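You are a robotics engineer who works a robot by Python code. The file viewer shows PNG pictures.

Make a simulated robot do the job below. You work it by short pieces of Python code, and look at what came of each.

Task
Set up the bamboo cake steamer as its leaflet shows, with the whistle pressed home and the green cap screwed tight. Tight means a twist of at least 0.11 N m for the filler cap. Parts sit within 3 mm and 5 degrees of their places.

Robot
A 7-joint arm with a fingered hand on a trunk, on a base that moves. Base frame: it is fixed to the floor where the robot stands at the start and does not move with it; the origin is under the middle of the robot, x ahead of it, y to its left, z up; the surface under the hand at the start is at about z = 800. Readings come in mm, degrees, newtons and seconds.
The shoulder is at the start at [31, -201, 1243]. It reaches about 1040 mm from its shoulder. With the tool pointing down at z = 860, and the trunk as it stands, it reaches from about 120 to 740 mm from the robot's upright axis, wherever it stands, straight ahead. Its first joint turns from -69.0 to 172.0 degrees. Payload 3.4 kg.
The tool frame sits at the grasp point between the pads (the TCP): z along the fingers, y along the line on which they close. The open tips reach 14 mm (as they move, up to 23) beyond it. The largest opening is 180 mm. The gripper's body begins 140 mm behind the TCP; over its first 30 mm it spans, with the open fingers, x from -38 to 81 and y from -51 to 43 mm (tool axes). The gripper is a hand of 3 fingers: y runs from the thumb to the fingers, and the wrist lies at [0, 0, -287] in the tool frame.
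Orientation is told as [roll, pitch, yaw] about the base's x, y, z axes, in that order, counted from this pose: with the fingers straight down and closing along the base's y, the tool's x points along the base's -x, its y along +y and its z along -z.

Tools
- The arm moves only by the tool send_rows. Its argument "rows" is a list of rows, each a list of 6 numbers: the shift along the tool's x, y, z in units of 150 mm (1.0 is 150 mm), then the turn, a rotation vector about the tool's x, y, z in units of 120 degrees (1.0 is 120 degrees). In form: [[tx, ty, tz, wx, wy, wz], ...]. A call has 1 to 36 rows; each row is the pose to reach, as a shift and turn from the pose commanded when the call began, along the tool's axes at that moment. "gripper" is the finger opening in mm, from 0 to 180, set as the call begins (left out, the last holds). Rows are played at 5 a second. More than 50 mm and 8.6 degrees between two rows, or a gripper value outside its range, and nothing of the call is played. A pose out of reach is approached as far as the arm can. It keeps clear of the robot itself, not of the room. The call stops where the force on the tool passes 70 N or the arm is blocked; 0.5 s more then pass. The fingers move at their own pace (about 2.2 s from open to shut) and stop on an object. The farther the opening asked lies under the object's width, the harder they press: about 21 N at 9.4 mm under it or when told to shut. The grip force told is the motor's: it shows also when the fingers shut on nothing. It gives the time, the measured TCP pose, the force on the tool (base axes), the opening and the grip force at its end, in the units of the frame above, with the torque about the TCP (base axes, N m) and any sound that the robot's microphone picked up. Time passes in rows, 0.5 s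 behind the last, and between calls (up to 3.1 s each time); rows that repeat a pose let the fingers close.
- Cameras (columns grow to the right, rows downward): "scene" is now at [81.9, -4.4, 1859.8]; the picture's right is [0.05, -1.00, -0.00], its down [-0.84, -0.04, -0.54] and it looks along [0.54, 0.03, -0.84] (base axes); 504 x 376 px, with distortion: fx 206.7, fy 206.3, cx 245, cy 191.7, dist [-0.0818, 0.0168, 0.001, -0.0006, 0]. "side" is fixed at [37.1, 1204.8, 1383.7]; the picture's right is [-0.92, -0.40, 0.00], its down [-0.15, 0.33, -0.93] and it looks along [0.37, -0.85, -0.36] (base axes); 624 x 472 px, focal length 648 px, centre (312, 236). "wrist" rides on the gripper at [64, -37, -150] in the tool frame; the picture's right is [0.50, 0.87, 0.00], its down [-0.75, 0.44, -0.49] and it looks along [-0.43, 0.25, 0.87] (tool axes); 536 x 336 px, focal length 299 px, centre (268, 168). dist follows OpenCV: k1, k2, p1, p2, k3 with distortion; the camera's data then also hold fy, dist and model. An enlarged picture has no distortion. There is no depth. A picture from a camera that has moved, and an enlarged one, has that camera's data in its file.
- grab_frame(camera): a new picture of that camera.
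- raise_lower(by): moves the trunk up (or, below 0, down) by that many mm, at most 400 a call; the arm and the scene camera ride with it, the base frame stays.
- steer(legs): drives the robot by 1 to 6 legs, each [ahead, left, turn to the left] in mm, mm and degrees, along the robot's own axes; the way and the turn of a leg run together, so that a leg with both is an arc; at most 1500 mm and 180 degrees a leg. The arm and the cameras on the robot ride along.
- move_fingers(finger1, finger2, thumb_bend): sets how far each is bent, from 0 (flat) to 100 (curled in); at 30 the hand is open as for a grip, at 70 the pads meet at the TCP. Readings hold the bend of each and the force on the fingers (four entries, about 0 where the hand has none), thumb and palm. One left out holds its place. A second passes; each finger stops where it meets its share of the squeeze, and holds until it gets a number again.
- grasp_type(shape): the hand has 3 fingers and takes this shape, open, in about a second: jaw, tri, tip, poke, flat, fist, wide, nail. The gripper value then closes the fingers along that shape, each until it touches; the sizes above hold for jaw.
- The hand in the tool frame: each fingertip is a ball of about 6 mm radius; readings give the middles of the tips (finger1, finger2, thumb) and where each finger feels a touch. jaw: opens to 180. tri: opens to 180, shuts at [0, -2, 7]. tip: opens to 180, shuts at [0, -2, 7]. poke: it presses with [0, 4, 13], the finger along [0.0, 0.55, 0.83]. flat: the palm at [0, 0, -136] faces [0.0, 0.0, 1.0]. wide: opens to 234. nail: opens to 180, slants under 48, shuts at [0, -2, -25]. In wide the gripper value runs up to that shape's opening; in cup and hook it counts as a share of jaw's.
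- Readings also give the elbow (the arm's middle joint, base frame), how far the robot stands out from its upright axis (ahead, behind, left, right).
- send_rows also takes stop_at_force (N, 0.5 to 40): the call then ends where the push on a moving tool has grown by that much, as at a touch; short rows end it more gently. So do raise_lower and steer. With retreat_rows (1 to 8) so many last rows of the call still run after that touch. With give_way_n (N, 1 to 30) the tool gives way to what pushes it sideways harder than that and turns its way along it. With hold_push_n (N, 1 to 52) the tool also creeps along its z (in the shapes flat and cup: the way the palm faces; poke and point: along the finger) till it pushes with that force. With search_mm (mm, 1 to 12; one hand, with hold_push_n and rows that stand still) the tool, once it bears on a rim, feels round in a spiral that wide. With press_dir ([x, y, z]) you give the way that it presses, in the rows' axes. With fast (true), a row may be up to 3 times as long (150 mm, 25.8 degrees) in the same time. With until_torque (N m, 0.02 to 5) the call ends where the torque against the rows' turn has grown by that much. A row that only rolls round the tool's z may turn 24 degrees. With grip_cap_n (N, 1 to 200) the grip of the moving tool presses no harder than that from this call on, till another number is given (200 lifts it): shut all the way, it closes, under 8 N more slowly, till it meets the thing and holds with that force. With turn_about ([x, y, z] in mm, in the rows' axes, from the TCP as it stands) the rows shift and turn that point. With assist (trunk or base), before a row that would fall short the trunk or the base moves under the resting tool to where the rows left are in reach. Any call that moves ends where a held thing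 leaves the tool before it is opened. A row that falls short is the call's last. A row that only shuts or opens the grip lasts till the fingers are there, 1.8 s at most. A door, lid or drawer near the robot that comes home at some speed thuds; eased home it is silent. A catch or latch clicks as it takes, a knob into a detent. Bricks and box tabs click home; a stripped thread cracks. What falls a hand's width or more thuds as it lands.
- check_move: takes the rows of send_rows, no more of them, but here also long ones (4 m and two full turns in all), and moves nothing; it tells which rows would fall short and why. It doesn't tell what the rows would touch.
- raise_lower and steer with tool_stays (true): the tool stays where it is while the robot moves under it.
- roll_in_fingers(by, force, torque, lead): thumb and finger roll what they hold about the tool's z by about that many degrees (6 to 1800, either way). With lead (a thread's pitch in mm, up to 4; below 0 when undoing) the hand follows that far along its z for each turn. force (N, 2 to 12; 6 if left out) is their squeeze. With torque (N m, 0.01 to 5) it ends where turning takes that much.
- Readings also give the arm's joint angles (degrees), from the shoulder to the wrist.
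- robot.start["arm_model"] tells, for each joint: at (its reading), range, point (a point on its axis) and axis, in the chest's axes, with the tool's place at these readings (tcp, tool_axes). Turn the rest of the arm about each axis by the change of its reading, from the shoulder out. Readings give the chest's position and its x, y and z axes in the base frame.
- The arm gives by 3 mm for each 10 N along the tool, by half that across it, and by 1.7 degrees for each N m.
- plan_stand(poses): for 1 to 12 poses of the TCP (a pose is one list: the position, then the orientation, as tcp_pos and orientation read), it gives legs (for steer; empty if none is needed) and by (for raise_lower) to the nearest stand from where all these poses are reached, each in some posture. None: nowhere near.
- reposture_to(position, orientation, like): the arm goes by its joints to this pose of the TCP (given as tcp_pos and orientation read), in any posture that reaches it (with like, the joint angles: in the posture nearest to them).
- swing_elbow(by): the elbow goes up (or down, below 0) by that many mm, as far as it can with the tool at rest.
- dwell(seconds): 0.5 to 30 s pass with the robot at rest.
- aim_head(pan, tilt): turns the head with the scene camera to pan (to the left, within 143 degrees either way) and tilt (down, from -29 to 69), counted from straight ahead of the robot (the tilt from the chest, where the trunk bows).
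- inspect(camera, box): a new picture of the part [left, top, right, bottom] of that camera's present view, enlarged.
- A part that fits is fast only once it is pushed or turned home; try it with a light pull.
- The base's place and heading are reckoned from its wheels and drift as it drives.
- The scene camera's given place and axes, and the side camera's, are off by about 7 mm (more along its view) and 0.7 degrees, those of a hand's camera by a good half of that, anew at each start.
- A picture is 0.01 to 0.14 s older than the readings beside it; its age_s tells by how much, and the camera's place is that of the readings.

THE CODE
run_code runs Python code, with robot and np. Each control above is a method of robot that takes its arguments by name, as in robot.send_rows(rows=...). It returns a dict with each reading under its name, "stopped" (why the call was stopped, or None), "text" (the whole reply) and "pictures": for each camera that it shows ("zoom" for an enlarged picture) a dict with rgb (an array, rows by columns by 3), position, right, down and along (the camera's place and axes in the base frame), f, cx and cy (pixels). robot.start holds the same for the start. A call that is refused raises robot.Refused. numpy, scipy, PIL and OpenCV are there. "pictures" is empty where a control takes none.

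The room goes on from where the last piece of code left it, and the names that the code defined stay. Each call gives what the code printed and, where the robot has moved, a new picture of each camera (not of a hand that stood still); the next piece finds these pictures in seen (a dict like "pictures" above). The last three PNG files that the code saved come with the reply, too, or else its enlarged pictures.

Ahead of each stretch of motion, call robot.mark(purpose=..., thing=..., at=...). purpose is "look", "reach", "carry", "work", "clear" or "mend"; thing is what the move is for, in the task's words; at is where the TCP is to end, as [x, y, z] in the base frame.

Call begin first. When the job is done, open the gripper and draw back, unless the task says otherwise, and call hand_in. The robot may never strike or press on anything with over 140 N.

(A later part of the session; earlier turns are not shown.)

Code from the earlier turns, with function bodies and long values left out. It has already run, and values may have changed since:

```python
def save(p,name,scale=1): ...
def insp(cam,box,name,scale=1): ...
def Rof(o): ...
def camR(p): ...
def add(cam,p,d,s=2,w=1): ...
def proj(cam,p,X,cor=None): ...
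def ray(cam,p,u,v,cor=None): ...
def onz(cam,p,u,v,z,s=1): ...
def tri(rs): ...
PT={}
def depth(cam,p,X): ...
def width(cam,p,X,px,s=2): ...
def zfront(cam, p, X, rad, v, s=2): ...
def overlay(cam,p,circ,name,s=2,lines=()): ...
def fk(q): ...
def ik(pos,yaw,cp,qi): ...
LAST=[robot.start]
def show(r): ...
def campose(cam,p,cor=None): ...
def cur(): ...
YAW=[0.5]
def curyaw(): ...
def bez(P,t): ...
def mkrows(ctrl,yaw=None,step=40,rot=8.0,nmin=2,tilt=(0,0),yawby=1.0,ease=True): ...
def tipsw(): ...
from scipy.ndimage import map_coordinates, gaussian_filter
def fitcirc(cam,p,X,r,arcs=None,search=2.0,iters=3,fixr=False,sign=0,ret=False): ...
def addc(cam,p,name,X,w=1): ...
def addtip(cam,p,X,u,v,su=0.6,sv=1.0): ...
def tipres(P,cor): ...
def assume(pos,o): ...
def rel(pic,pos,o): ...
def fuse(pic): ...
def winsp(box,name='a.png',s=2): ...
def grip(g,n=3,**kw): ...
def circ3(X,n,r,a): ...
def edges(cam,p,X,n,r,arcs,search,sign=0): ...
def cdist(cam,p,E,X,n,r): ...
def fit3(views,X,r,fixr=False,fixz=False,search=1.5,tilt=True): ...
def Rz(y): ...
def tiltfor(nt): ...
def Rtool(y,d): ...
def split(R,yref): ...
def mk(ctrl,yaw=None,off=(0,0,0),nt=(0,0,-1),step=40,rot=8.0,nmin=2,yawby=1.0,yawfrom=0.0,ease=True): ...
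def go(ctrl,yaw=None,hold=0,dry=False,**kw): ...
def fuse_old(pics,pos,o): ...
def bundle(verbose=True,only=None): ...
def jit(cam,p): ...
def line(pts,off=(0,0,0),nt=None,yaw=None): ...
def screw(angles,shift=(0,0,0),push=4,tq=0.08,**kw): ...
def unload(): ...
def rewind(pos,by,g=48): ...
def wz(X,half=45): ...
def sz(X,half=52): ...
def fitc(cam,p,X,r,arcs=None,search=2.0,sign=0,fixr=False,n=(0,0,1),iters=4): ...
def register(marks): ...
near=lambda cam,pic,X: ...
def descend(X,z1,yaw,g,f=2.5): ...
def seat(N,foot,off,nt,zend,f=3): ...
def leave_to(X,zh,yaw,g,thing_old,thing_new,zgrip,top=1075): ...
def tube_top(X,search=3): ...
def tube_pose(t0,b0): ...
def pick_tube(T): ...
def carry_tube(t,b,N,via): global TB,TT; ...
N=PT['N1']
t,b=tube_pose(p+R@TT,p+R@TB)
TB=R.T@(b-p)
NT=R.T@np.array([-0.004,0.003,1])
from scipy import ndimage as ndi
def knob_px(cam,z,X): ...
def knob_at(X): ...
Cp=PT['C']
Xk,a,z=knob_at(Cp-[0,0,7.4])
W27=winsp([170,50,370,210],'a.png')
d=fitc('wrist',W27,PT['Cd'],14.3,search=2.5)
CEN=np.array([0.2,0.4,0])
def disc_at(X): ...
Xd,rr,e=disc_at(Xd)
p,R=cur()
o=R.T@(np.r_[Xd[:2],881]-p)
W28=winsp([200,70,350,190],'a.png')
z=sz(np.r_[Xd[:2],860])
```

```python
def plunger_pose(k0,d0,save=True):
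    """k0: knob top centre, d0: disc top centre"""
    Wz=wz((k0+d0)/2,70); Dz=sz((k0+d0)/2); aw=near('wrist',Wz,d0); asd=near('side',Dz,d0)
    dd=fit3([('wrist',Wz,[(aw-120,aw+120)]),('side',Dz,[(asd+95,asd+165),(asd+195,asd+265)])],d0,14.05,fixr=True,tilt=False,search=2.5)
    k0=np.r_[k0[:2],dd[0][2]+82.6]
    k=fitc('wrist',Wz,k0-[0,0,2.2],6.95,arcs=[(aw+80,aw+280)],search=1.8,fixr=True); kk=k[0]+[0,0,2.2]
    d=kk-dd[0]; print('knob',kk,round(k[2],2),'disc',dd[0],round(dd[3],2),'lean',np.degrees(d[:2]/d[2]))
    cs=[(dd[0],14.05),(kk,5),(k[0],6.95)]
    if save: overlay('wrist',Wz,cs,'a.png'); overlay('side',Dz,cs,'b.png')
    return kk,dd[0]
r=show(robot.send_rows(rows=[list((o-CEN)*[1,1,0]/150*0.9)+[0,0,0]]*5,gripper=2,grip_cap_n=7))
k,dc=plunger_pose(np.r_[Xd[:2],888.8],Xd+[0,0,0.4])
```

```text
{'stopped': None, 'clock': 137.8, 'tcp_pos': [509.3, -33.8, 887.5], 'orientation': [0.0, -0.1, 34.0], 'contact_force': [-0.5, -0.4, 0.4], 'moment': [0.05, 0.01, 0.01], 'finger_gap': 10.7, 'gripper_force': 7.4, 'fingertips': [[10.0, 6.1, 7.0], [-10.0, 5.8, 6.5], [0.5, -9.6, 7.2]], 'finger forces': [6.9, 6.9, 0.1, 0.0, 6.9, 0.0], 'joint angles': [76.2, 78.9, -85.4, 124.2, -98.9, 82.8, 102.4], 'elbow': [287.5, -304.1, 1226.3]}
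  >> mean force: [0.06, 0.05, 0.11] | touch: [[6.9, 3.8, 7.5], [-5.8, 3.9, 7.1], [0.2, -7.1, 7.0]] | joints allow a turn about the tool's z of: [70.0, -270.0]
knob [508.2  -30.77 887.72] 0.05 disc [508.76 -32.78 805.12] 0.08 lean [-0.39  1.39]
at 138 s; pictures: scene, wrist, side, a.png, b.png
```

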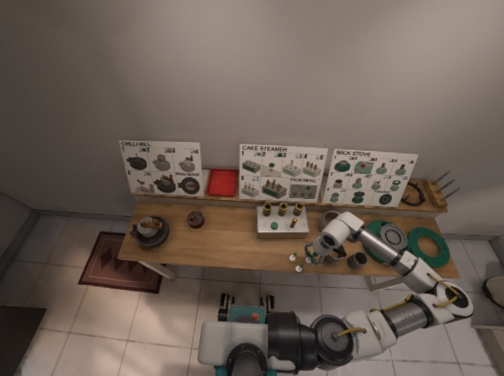

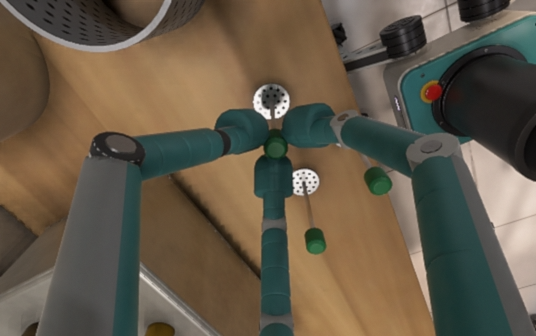

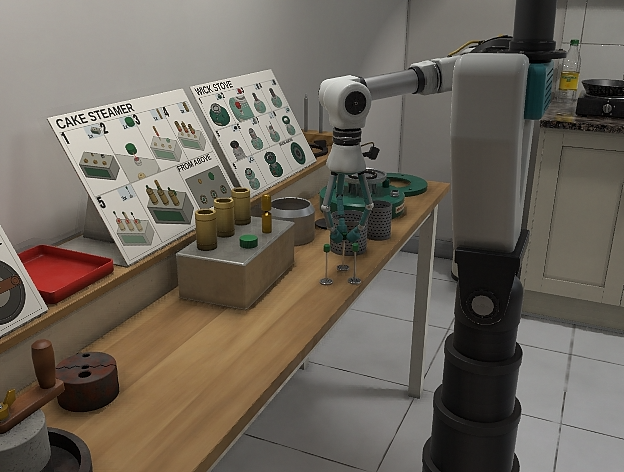

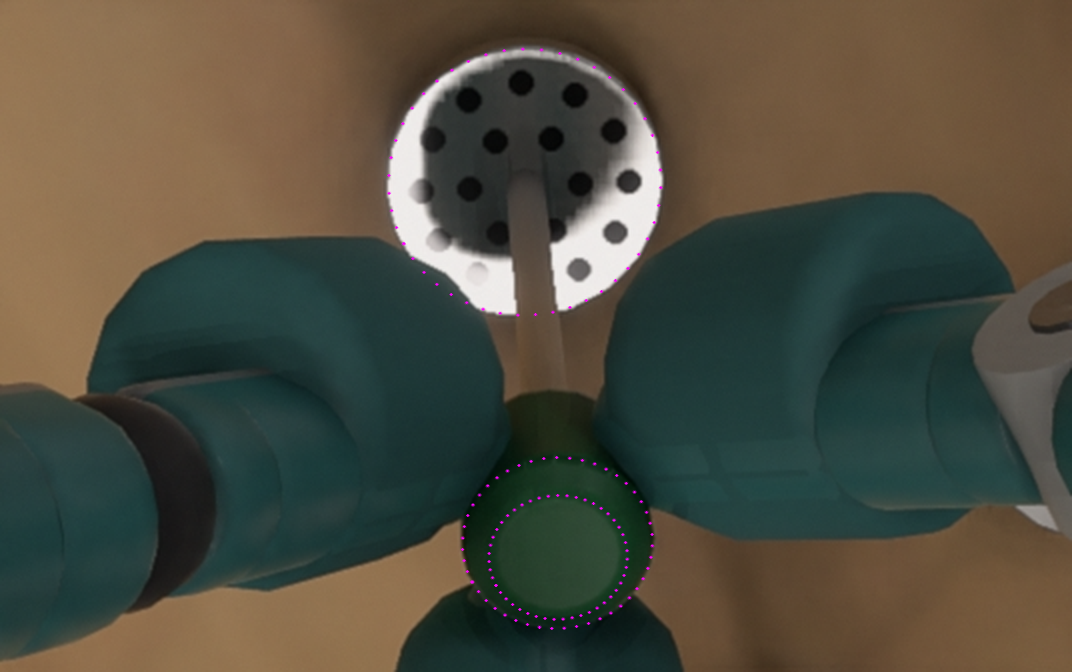

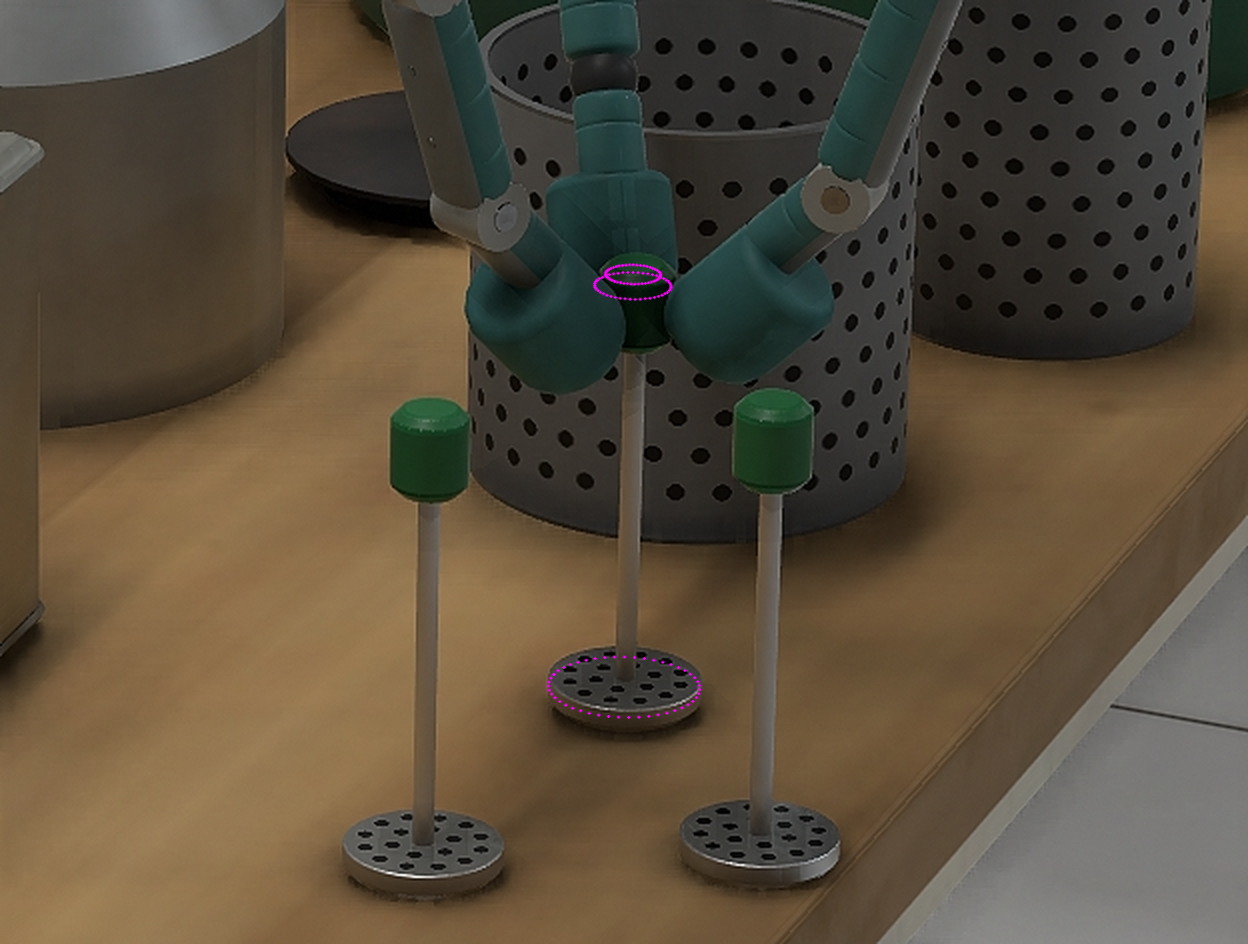

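```python
def clearance(pts):
    Q=np.concatenate([np.linspace(a,b,10) for a,b in zip(pts[:-1],pts[1:])]); out={}
    for n,(X,rad,top) in dict(whistle=(PT['P'],10.3,984.5),t1=(PT['N1'],20.4,976),t2=(PT['N2'],20.4,976),t3=(PT['N3'],20.4,976)).items():
        h=np.hypot(*(Q-X)[:,:2].T)-rad-14.3; v=Q[:,2]-5-top; out[n]=round(float(np.maximum(h,v).min()),1)
    out['box']=round(float(np.maximum(612-Q[:,0]-14.3,Q[:,2]-5-921).min()),1); return out
def carry_plunger(k,dc,N,via,dry=False):
    global PK,PD
    p,R=cur(); PK=R.T@(k-p); PD=R.T@(dc-p); NT=(PK-PD)/np.linalg.norm(PK-PD)
    path=[[dc[0],dc[1],950],[dc[0],dc[1],1040],via,[N[0],N[1],1050],[N[0],N[1],992]]
    rows,pts,ys=mk(path,yaw=34,off=PD,nt=NT,step=36); print(np.round(pts).astype(int).tolist(),clearance(pts))
    c=robot.check_move(rows=rows)['text']; print(c.split('\n')[0])
    if dry or not c.startswith('every'): return
    robot.mark(purpose='carry',thing='plunger',at=[float(N[0]),float(N[1]),1002])
    return go(path,yaw=34,off=PD,nt=NT,step=36)
k2=k+[-0.3,-0.7,1.4]; dc2=dc+[-0.2,-0.4,1.4]
N=PT['N3']
r=carry_plunger(k2,dc2,N,[640,-5,1040])
p,R=cur()
Wz=wz(p+R@PD,60); p,R=cur(); Dz=sz(p+R@PD+[0,0,25])
cs=[(p+R@PD,14.05),(p+R@PK,5),(np.r_[N[:2],975.9],20.4)]; overlay('wrist',Wz,cs,'a.png'); overlay('side',Dz,cs,'b.png')
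```

```text
[[509, -33, 807], [509, -33, 821], [509, -33, 850], [511, -33, 886], [516, -32, 921], [526, -29, 956], [545, -24, 986], [571, -17, 1009], [603, -9, 1023], [637, 1, 1031], [671, 12, 1032], [704, 24, 1025], [724, 31, 1006], [726, 32, 992]] {'whistle': 37.7, 't1': 124.9, 't2': 45.1, 't3': 11.0, 'box': 56.4}
every row is in reach
{'stopped': None, 'clock': 141.7, 'tcp_pos': [723.4, 30.4, 1076.5], 'orientation': [0.8, -0.4, 33.9], 'contact_force': [-0.6, 0.2, 0.0], 'moment': [0.03, 0.0, 0.0], 'finger_gap': 9.7, 'gripper_force': 7.0, 'fingertips': [[10.0, 6.1, 7.0], [-10.0, 5.8, 6.5], [0.5, -9.6, 7.2]], 'finger forces': [6.9, 6.7, 0.0, 0.0, 6.0, 0.0], 'joint angles': [95.3, 48.5, -79.2, 83.6, -88.5, 103.2, 92.1], 'elbow': [461.6, -201.1, 1283.8]}
  >> touch: [[6.5, 3.5, 7.3], [-5.7, 4.7, 6.3], [0.5, -6.5, 7.1]] | joints allow a turn about the tool's z of: [80.0, -260.0]
at 142 s; pictures: scene, wrist, side, a.png, b.png
```

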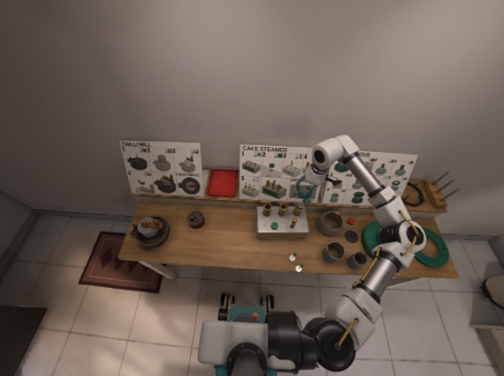

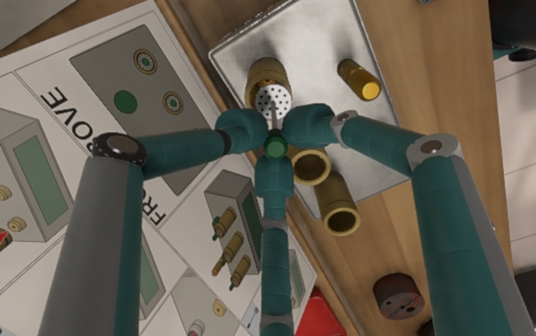

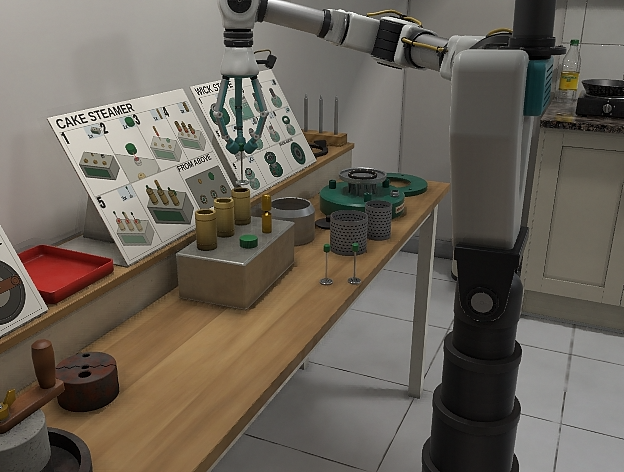

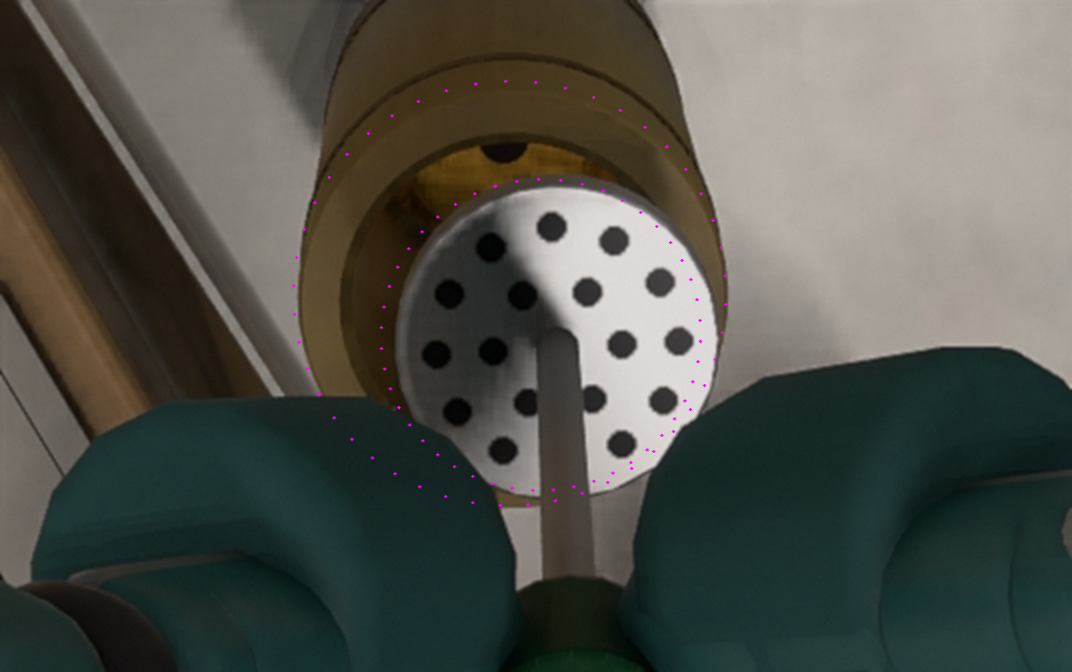

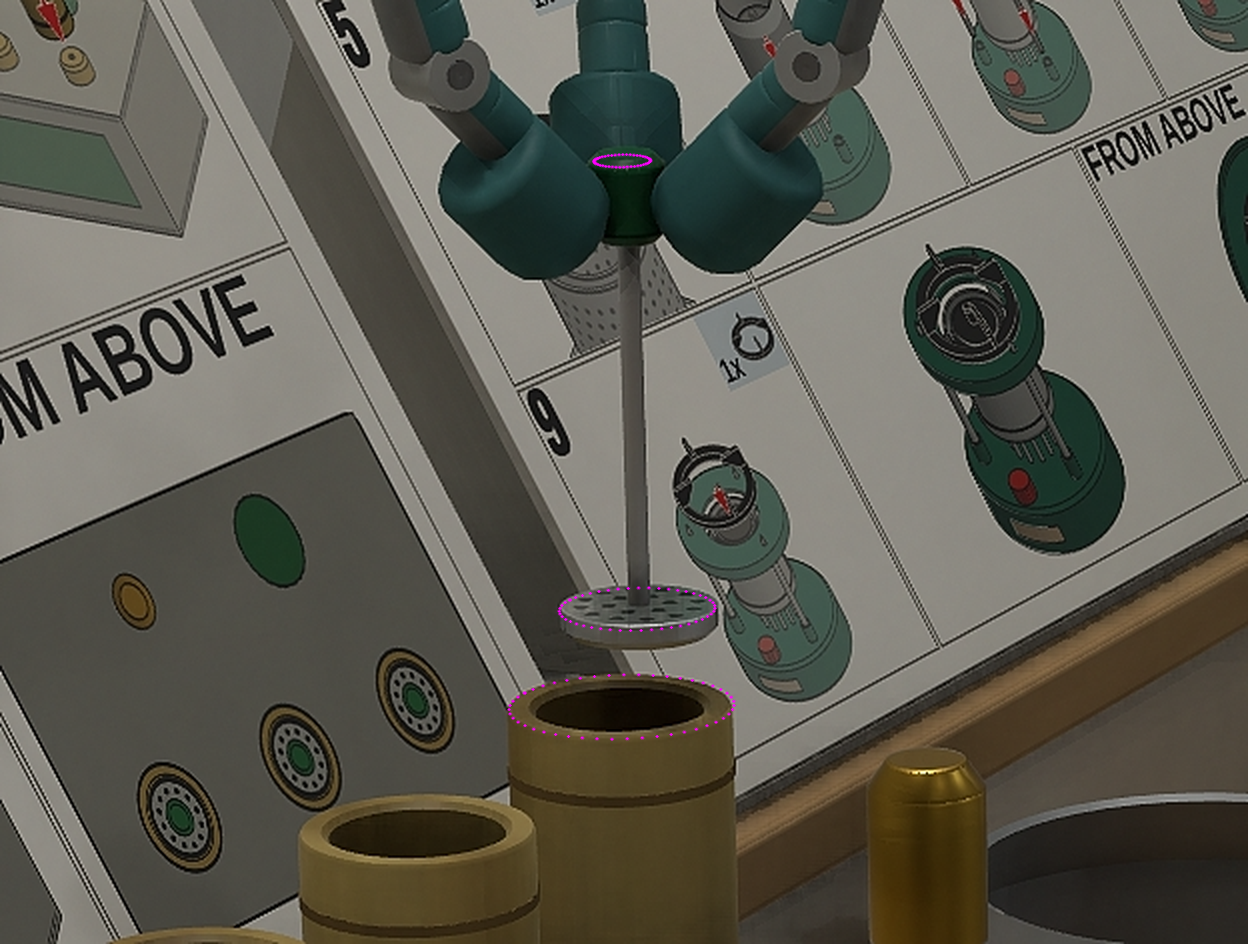

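```python
def over_tube(N,zd=None):
    p,R=cur(); d0=p+R@PD; k0=p+R@PK
    Wz=wz(d0*0.7+k0*0.3,75); p,R=cur(); d0=p+R@PD; k0=p+R@PK; Dz=sz(d0+[0,0,25]); aw=near('wrist',Wz,d0); asd=near('side',Dz,d0)
    B=np.r_[N[:2],974.4]
    bw=fitc('wrist',Wz,B,15.3,arcs=[(aw-50,aw+100)],search=1.6,sign=1,fixr=True)
    bs=fitc('side',Dz,B,15.3,arcs=[(asd-90,asd+270)],search=1.0,sign=1,fixr=True)
    lat=np.array([-np.sin(np.radians(asd)),np.cos(np.radians(asd)),0]); Bt=B+lat*((bs[0]-B)@lat)
    print('bore wrist',bw[0],round(bw[2],2),'side',bs[0],round(bs[2],2))
    sh=Bt-bw[0]; Wz['position']=Wz['position']+sh; r=dict(LAST[0]); r['tcp_pos']=np.array(r['tcp_pos'])+sh; LAST[0]=r; d0=d0+sh; k0=k0+sh
    dw=fitc('wrist',Wz,d0,14.05,arcs=[(aw+50,aw+120),(aw-120,aw-50),(aw-50,aw+50)],search=2.6,sign=-1)
    ks,a=knob_px('side',Dz,k0-[0,0,7.4])
    kw=fitc('wrist',Wz,k0-[0,0,2.2],6.95,arcs=[(aw+80,aw+280)],search=1.8,fixr=True)
    kc=tri([ray('wrist',Wz,*proj('wrist',Wz,kw[0])),ray('side',Dz,*(ks+proj('side',Dz,k0-[0,0,2.2])-proj('side',Dz,k0-[0,0,7.4])))])+[0,0,2.2]
    dc=onz('wrist',Wz,*proj('wrist',Wz,dw[0]),kc[2]-82.6)
    kk=onz('wrist',Wz,*proj('wrist',Wz,kw[0]),kc[2]-2.2)+[0,0,2.2]
    d=kk-dc; print('disc',dc,round(dw[1],2),round(dw[2],2),'knob',kk,kc,'lean',np.degrees(d[:2]/d[2]),'off',dc-Bt)
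    cs=[(dc,14.05),(kk,5),(Bt,15.3)]; overlay('wrist',Wz,cs,'a.png'); overlay('side',Dz,cs,'b.png')
    return kk,dc,Bt
k,dc,Bt=over_tube(N)
```

```text
bore wrist [726.52  32.05 974.4 ] 0.18 side [727.52  30.8  974.4 ] 0.12
disc [721.9   32.31 996.04] 14.14 0.03 knob [ 722.39   31.13 1078.64] [ 722.13   30.97 1078.64] lean [ 0.34 -0.81] off [-4.65 -0.14 21.64]
at 142 s; pictures: a.png, b.png
```

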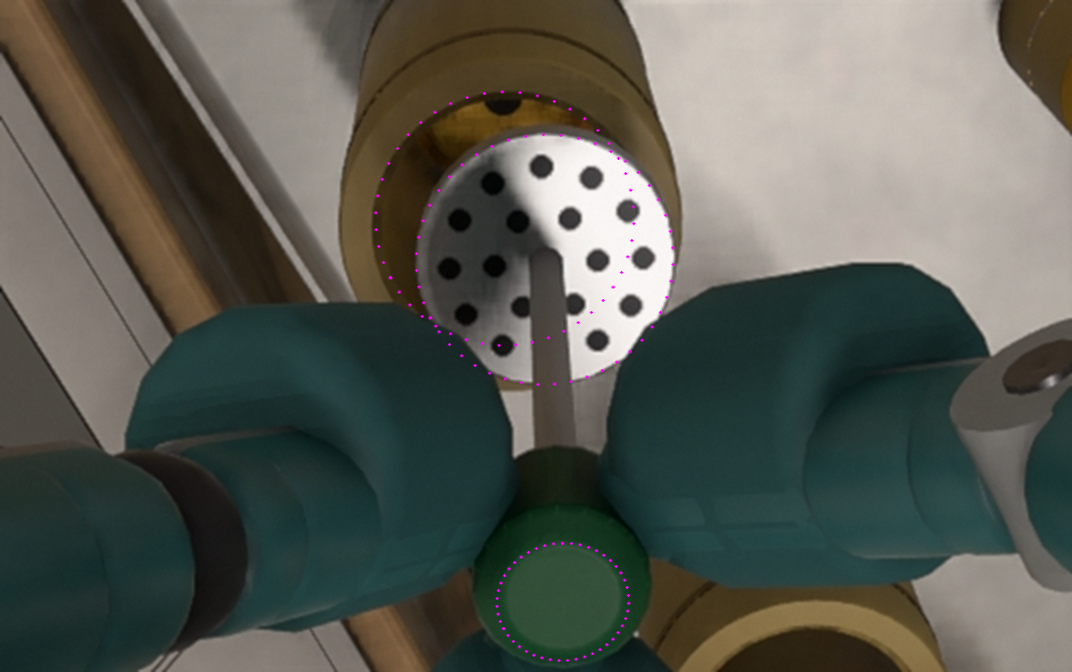

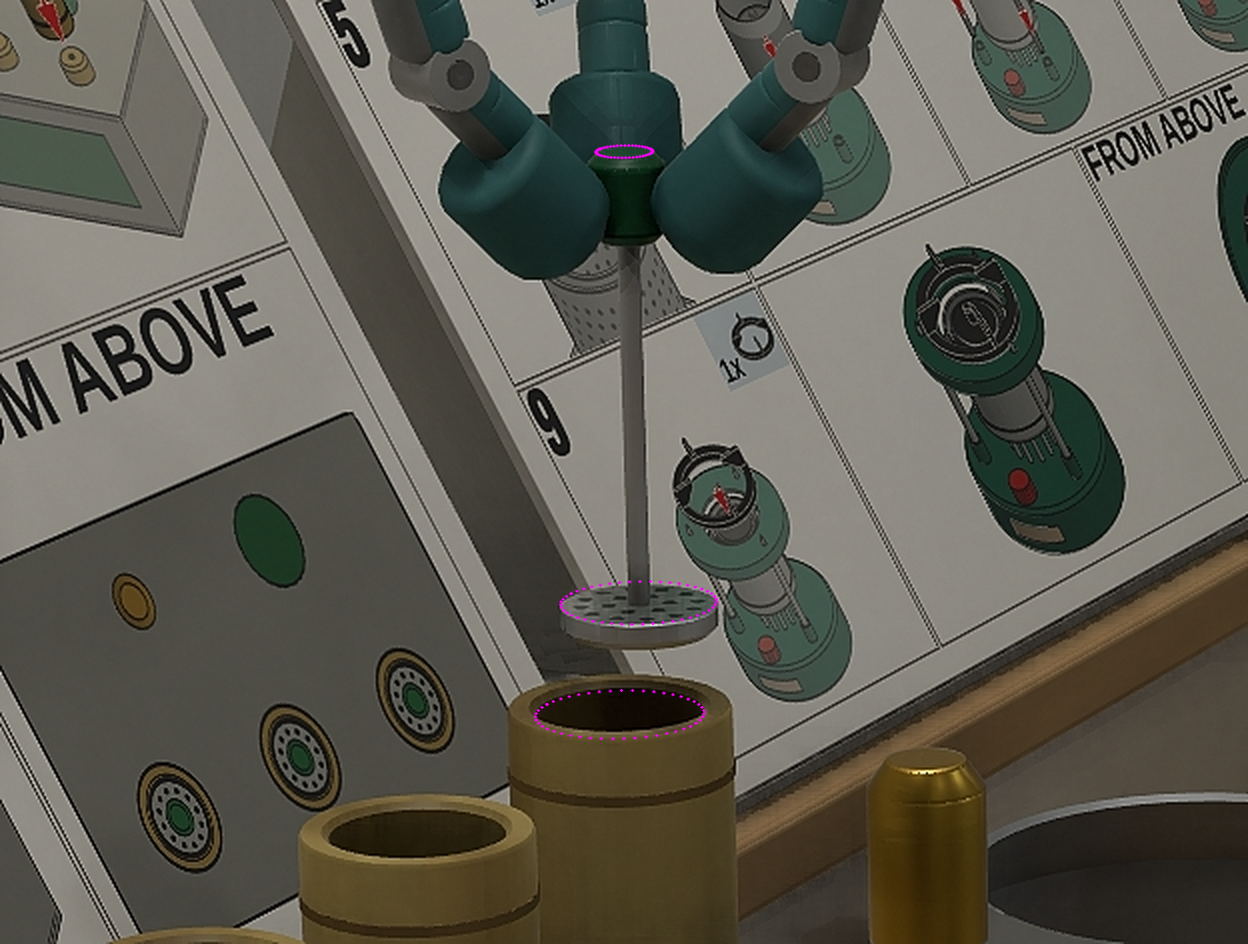

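```python
def insert(k,dc,Bt):
    p,R=cur(); off=R.T@(dc-p); nt=R.T@(k-dc); z0=dc[2]
    zs=[z0-1.5,z0-4.5]+list(np.arange(z0-8,976,-3.5)); zs+=list(np.arange(zs[-1]-5,925,-5)); zs+=list(np.linspace(zs[-1],917.8,4)[1:])
    r=show(robot.send_rows(rows=line([[Bt[0],Bt[1],z] for z in zs],off,nt),stop_at_force=2.5))
    Wz=wz(np.r_[Bt[:2],990],75); p,R=cur(); print('disc top',p+R@off)
    Dz=sz(np.r_[Bt[:2],985]); cs=[(np.r_[Bt[:2],1002.9],5),(np.r_[Bt[:2],975.9],20.4)]
    overlay('wrist',Wz,cs,'a.png'); overlay('side',Dz,cs,'b.png'); return r
r=insert(k-[0,0,.4],dc-[0,0,.4],Bt)
```

```text
{'stopped': "stopped in row 19: the force on the tool changed by as much as was asked; the commanded pose now lies on the row's line, as far along as the tool got", 'clock': 146.1, 'tcp_pos': [731.1, 33.3, 999.9], 'orientation': [0.1, -0.4, 33.9], 'contact_force': [0.1, 0.6, 0.5], 'moment': [-0.02, 0.02, -0.01], 'finger_gap': 9.8, 'gripper_force': 6.8, 'fingertips': [[10.0, 6.1, 7.0], [-10.0, 5.8, 6.5], [0.5, -9.6, 7.2]], 'finger forces': [7.2, 6.9, 0.1, 0.1, 6.3, 0.0], 'joint angles': [89.1, 48.4, -81.0, 84.5, -92.6, 96.5, 92.3], 'elbow': [461.1, -202.1, 1251.4]}
  >> touch: [[5.9, 3.8, 7.0], [-5.9, 4.3, 6.9], [-0.1, -5.9, 6.9]] | joints allow a turn about the tool's z of: [80.0, -260.0]
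disc top [730.23  35.01 920.21]
at 146 s; pictures: scene, wrist, side, a.png, b.png
```

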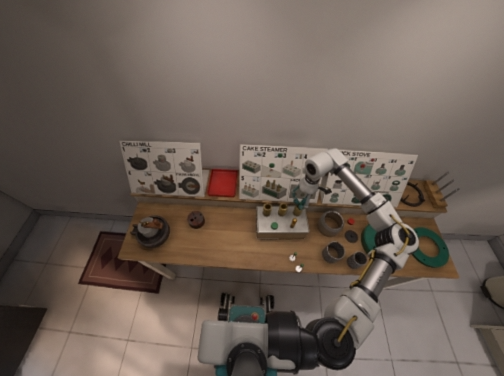

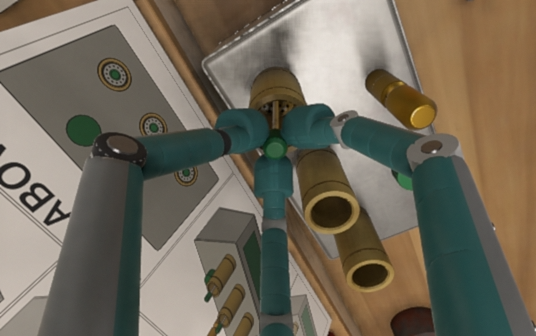

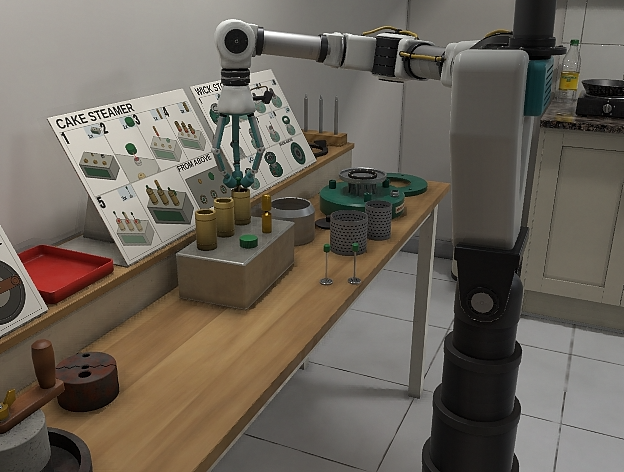

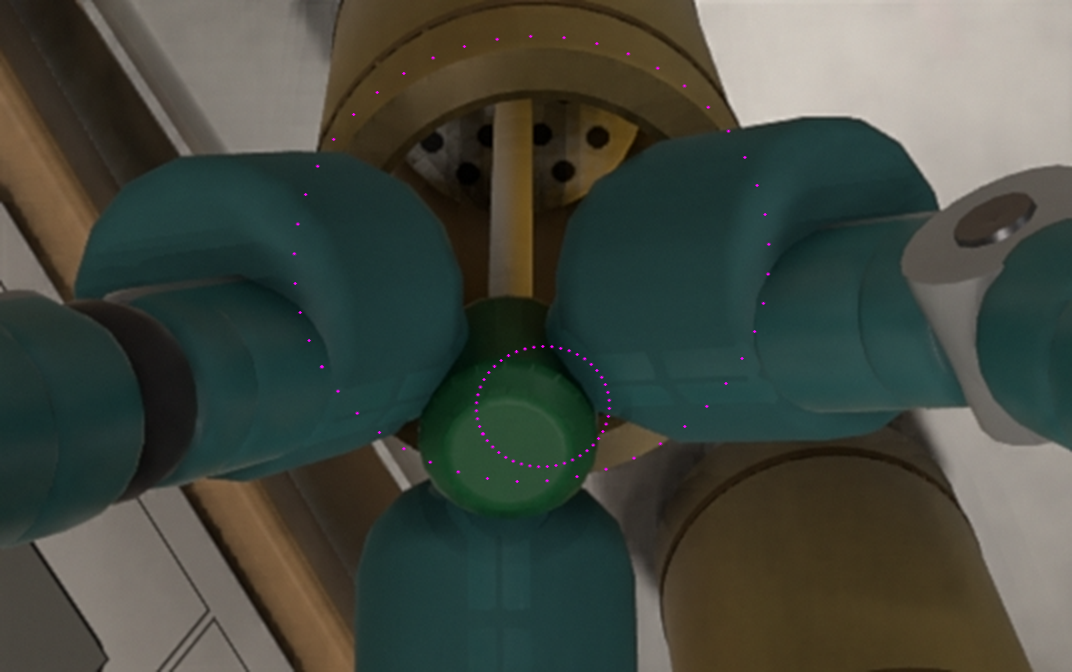

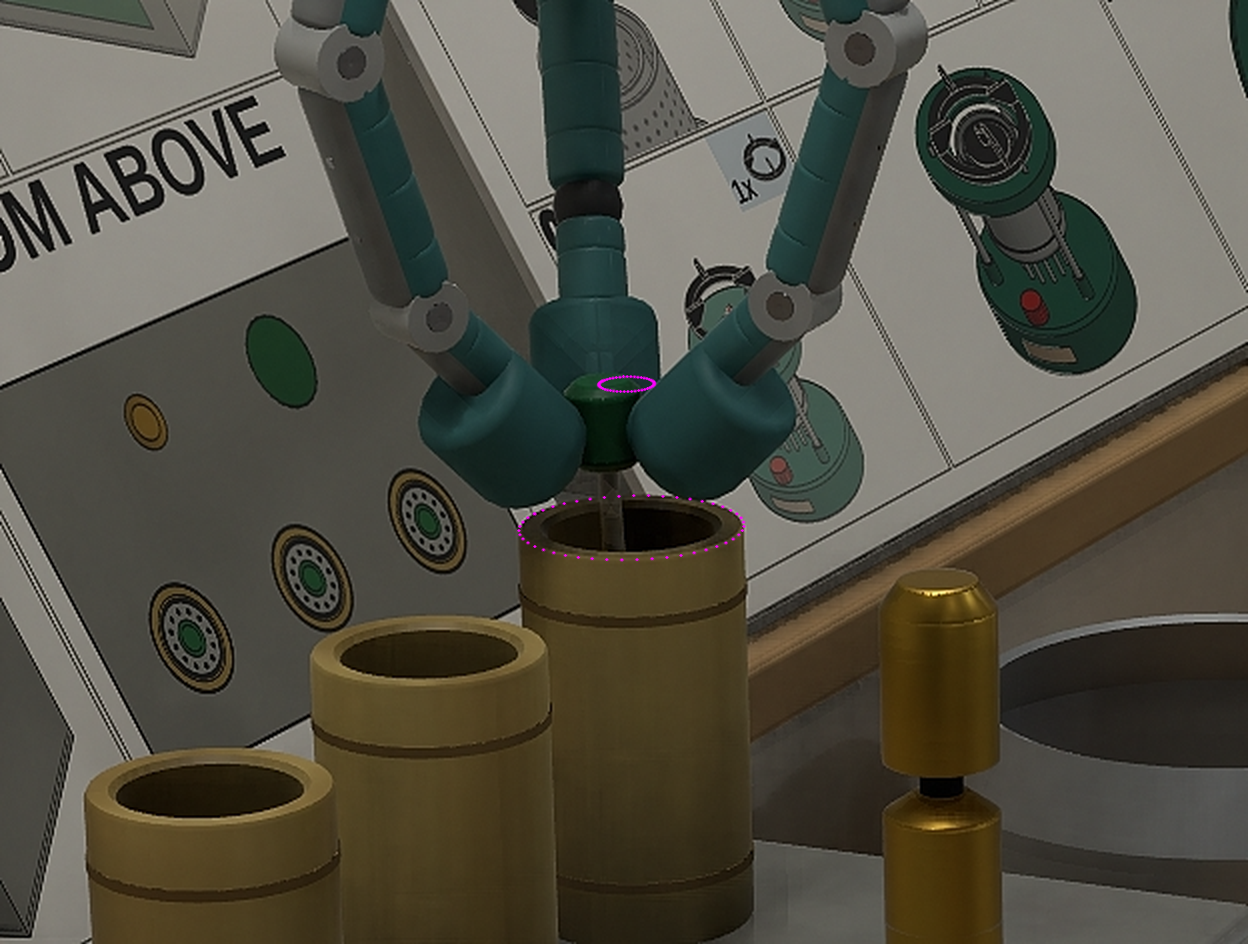

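```python
def knob_off(Bt):
    Wz=wz(np.r_[Bt[:2],995],60); p,R=cur(); k0=p+R@PK; aw=near('wrist',Wz,k0)
    bw=fitc('wrist',Wz,Bt,15.3,arcs=[(aw-35,aw+35)],search=1.5,sign=1,fixr=True)
    kw=fitc('wrist',Wz,np.r_[k0[:2],1001.0],6.95,arcs=[(aw+80,aw+280)],search=2.2,fixr=True)
    Dz=sz(np.r_[Bt[:2],985]); ks,a=knob_px('side',Dz,np.r_[k0[:2],996])
    kc=tri([ray('wrist',Wz,*proj('wrist',Wz,kw[0])),ray('side',Dz,*(ks+proj('side',Dz,k0-[0,0,2.2])-proj('side',Dz,k0-[0,0,7.4])))])
    print('bore',bw[0]-Bt,'knob wrist',kw[0]-Bt,'both',kc-Bt,'z',kc[2]+2.2); return (kc-Bt)*[1,1,0]
e=knob_off(Bt)
p,R=cur()
if np.linalg.norm(e)>2: r=show(robot.send_rows(rows=[list(R.T@(-e*f)/150)+[0,0,0] for f in (0.6,1)]))
e=knob_off(Bt)
```

```text
bore [-0.53 -0.07  0.  ] knob wrist [ 3.45  0.67 26.6 ] both [ 3.82  0.8  26.86] z 1003.4628169572319
{'stopped': None, 'clock': 147.0, 'tcp_pos': [727.0, 33.6, 1001.5], 'orientation': [0.1, -0.4, 34.0], 'contact_force': [-0.3, 0.2, -0.4], 'moment': [0.02, 0.0, -0.01], 'finger_gap': 9.8, 'gripper_force': 7.3, 'fingertips': [[10.0, 6.1, 7.0], [-10.0, 5.8, 6.5], [0.5, -9.6, 7.2]], 'finger forces': [7.0, 7.0, 0.0, 0.0, 6.3, 0.0], 'joint angles': [89.1, 49.0, -80.9, 85.7, -92.5, 96.6, 93.0], 'elbow': [460.0, -201.3, 1249.7]}
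  >> touch: [[5.5, 4.4, 7.0], [-5.5, 4.2, 7.2], [0.1, -6.8, 7.0]] | joints allow a turn about the tool's z of: [80.0, -260.0]
bore [-0.16 -0.02  0.  ] knob wrist [-0.28  2.96 26.6 ] both [-0.8   2.18 27.98] z 1004.5776284740174
at 147 s; pictures: scene, wrist, side, 260_zoom.png, 263_zoom.png, 264_zoom.png
```

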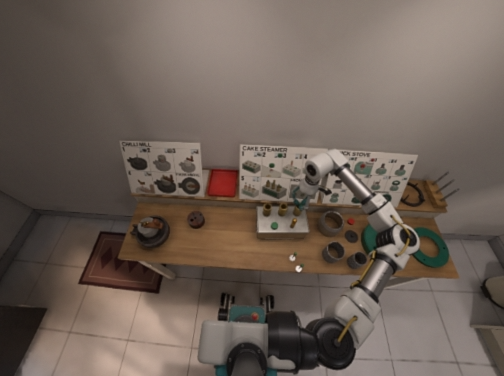

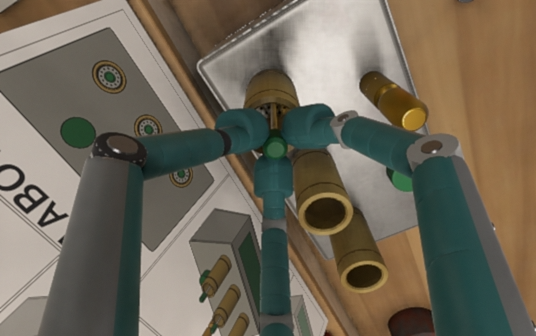

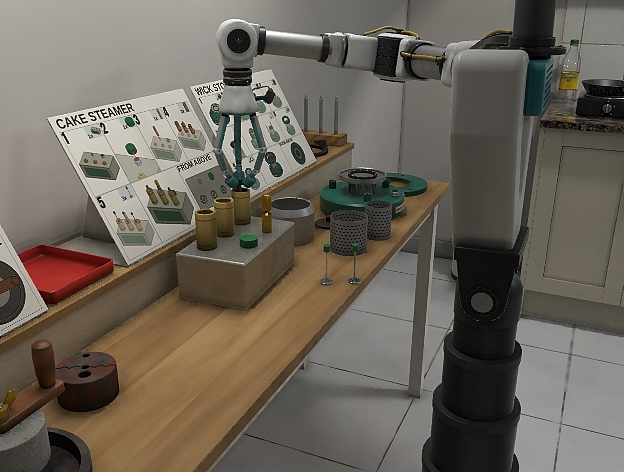

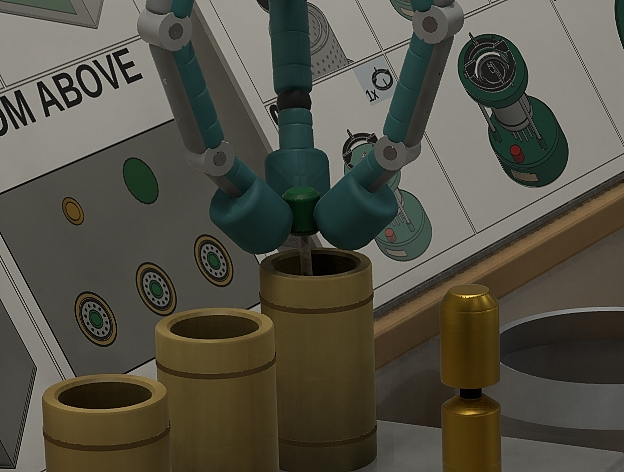

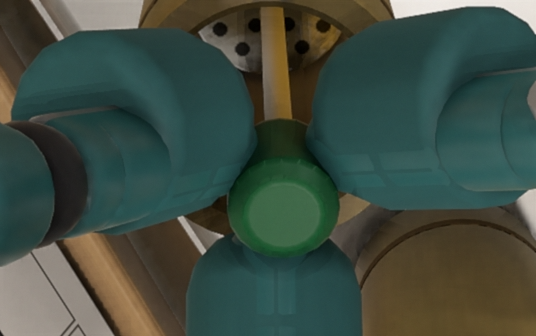

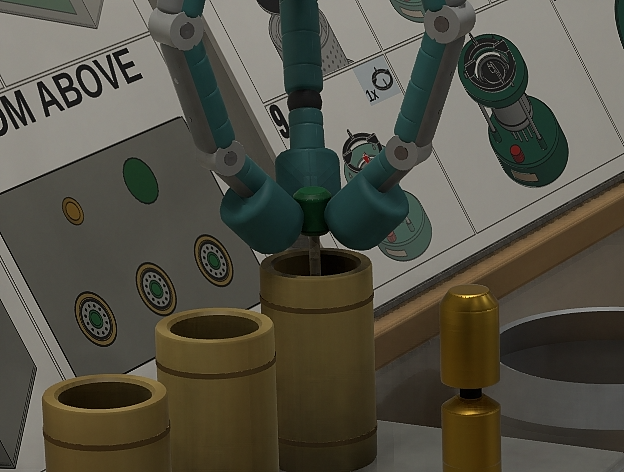

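```python
def pick_plunger(X):
    Xd,rr,e=disc_at(X); p,R=cur(); print(Xd,rr,e,R.T@(Xd-p))
    assert e<0.2 and abs(rr-14.05)<0.5
    r=descend(Xd,887.6,34,26,f=2)
    Xd,rr,e=disc_at(Xd); p,R=cur(); o=R.T@(np.r_[Xd[:2],881]-p); print(Xd,rr,e,o,p)
    assert not r['stopped'] and e<0.2 and abs(rr-14.05)<0.5 and np.hypot(*o[:2])<3 and 4<o[2]<9.5
    sh=(o-CEN)*[1,1,0]*0.8+[0,0,(o[2]-6.8)*0.8]
    show(robot.send_rows(rows=[list(sh/150)+[0,0,0]]*4,gripper=2,grip_cap_n=7))
    Wz=wz(Xd+[0,0,40],70); aw=near('wrist',Wz,Xd)
    dw=fitc('wrist',Wz,Xd+[0,0,0.3],14.05,arcs=[(aw-120,aw+120)],search=2.2)
    kw=fitc('wrist',Wz,np.r_[Xd[:2],886.5],6.95,arcs=[(aw+80,aw+280)],search=2.2,fixr=True); kk=kw[0]+[0,0,2.2]
    d=kk-dw[0]; print('disc',dw,'knob',kk,round(kw[2],2),'lean',np.degrees(d[:2]/d[2]))
    cs=[(dw[0],14.05),(kk,5)]; overlay('wrist',Wz,cs,'a.png'); overlay('side',sz(Xd+[0,0,40]),cs,'b.png')
    return kk,dw[0]
YAW[0]=34
r=leave_to(PT['A'],912,34,30,'plunger','plunger',887.5,top=1090)
k,dc=pick_plunger(PT['Ad'])
z=sz(np.r_[PT['N3'][:2],975]); overlay('side',z,[(np.r_[PT['N3'][:2],1002.9],5)],'c.png')
```

```text
{'stopped': None, 'clock': 148.2, 'tcp_pos': [727.0, 33.5, 1001.7], 'orientation': [0.1, -0.3, 33.9], 'contact_force': [0.1, -0.6, 0.1], 'moment': [0.01, 0.02, 0.0], 'finger_gap': 28.8, 'gripper_force': 0.0, 'fingertips': [[18.0, 9.6, 7.1], [-18.8, 10.8, 8.1], [0.4, -21.1, 7.6]], 'finger forces': [0.1, 0.0, 0.0, 0.0, 0.0, 0.1], 'joint angles': [89.1, 49.0, -80.9, 85.7, -92.5, 96.6, 93.0], 'elbow': [460.0, -201.3, 1249.7]}
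  >> mean force: [0.06, 0.1, -0.12] | joints allow a turn about the tool's z of: [80.0, -260.0]
[[727, 34, 1002, 34], [727, 34, 1018, 34], [722, 35, 1051, 34], [688, 37, 1069, 34], [648, 39, 1062, 34], [610, 42, 1046, 34], [575, 44, 1024, 34], [546, 46, 996, 34], [525, 47, 960, 34], [516, 48, 928, 34], [515, 48, 912, 34]]
{'stopped': None, 'clock': 150.7, 'tcp_pos': [516.9, 42.3, 910.9], 'orientation': [0.3, 0.0, 33.9], 'contact_force': [-0.4, -0.4, -0.2], 'moment': [-0.01, 0.0, 0.0], 'finger_gap': 28.9, 'gripper_force': 0.1, 'fingertips': [[18.0, 9.6, 7.1], [-17.9, 10.8, 6.9], [0.4, -21.1, 7.6]], 'finger forces': [0.1, 0.0, 0.1, 0.0, 0.1, 0.1], 'joint angles': [79.7, 66.8, -84.8, 125.5, -97.3, 88.0, 115.1], 'elbow': [362.2, -274.0, 1216.6]}
  >> joints allow a turn about the tool's z of: [60.0, -280.0]
[515.7   47.78 805.81] 13.991576400440485 0.044857905111855556 [ -1.37   4.1  105.25]
{'stopped': None, 'clock': 152.3, 'tcp_pos': [513.7, 48.0, 889.2], 'orientation': [-0.2, 0.4, 34.4], 'contact_force': [0.3, 0.3, 0.0], 'moment': [0.03, 0.02, 0.02], 'finger_gap': 25.1, 'gripper_force': 0.0, 'fingertips': [[16.5, 8.8, 7.2], [-15.9, 9.2, 7.0], [0.6, -18.9, 6.7]], 'finger forces': [0.1, 0.0, 0.1, 0.1, 0.0, 0.0], 'joint angles': [77.5, 65.4, -85.9, 125.2, -100.2, 86.7, 116.1], 'elbow': [368.0, -267.9, 1208.4]}
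  >> joints allow a turn about the tool's z of: [50.0, -290.0]
[514.58  48.12 805.81] 14.00706055396091 0.0453429171058508 [-0.11 -0.87  7.86] [514.03  48.83 888.86]
{'stopped': None, 'clock': 153.6, 'tcp_pos': [514.9, 48.2, 887.0], 'orientation': [-0.2, 0.4, 34.4], 'contact_force': [-0.5, -0.2, 0.3], 'moment': [-0.02, 0.01, -0.03], 'finger_gap': 11.8, 'gripper_force': 6.8, 'fingertips': [[9.3, 5.4, 7.1], [-10.3, 6.3, 7.6], [0.2, -9.4, 6.3]], 'finger forces': [6.5, 6.3, 0.0, 0.0, 6.4, 0.0], 'joint angles': [77.4, 65.3, -86.0, 125.0, -100.4, 86.6, 116.0], 'elbow': [370.2, -268.3, 1207.2]}
  >> mean force: [-0.18, -0.09, 0.13] | touch: [[5.6, 4.2, 7.3], [-6.5, 3.8, 6.8], [-0.1, -5.8, 7.1]] | joints allow a turn about the tool's z of: [50.0, -280.0]
disc (array([516.14,  47.78, 806.11]), np.float64(14.020204184754453), np.float64(0.06016023335398363)) knob [514.41  50.72 888.7 ] 0.06 lean [-1.2   2.04]
at 154 s; pictures: scene, wrist, side, a.png, b.png, c.png
```

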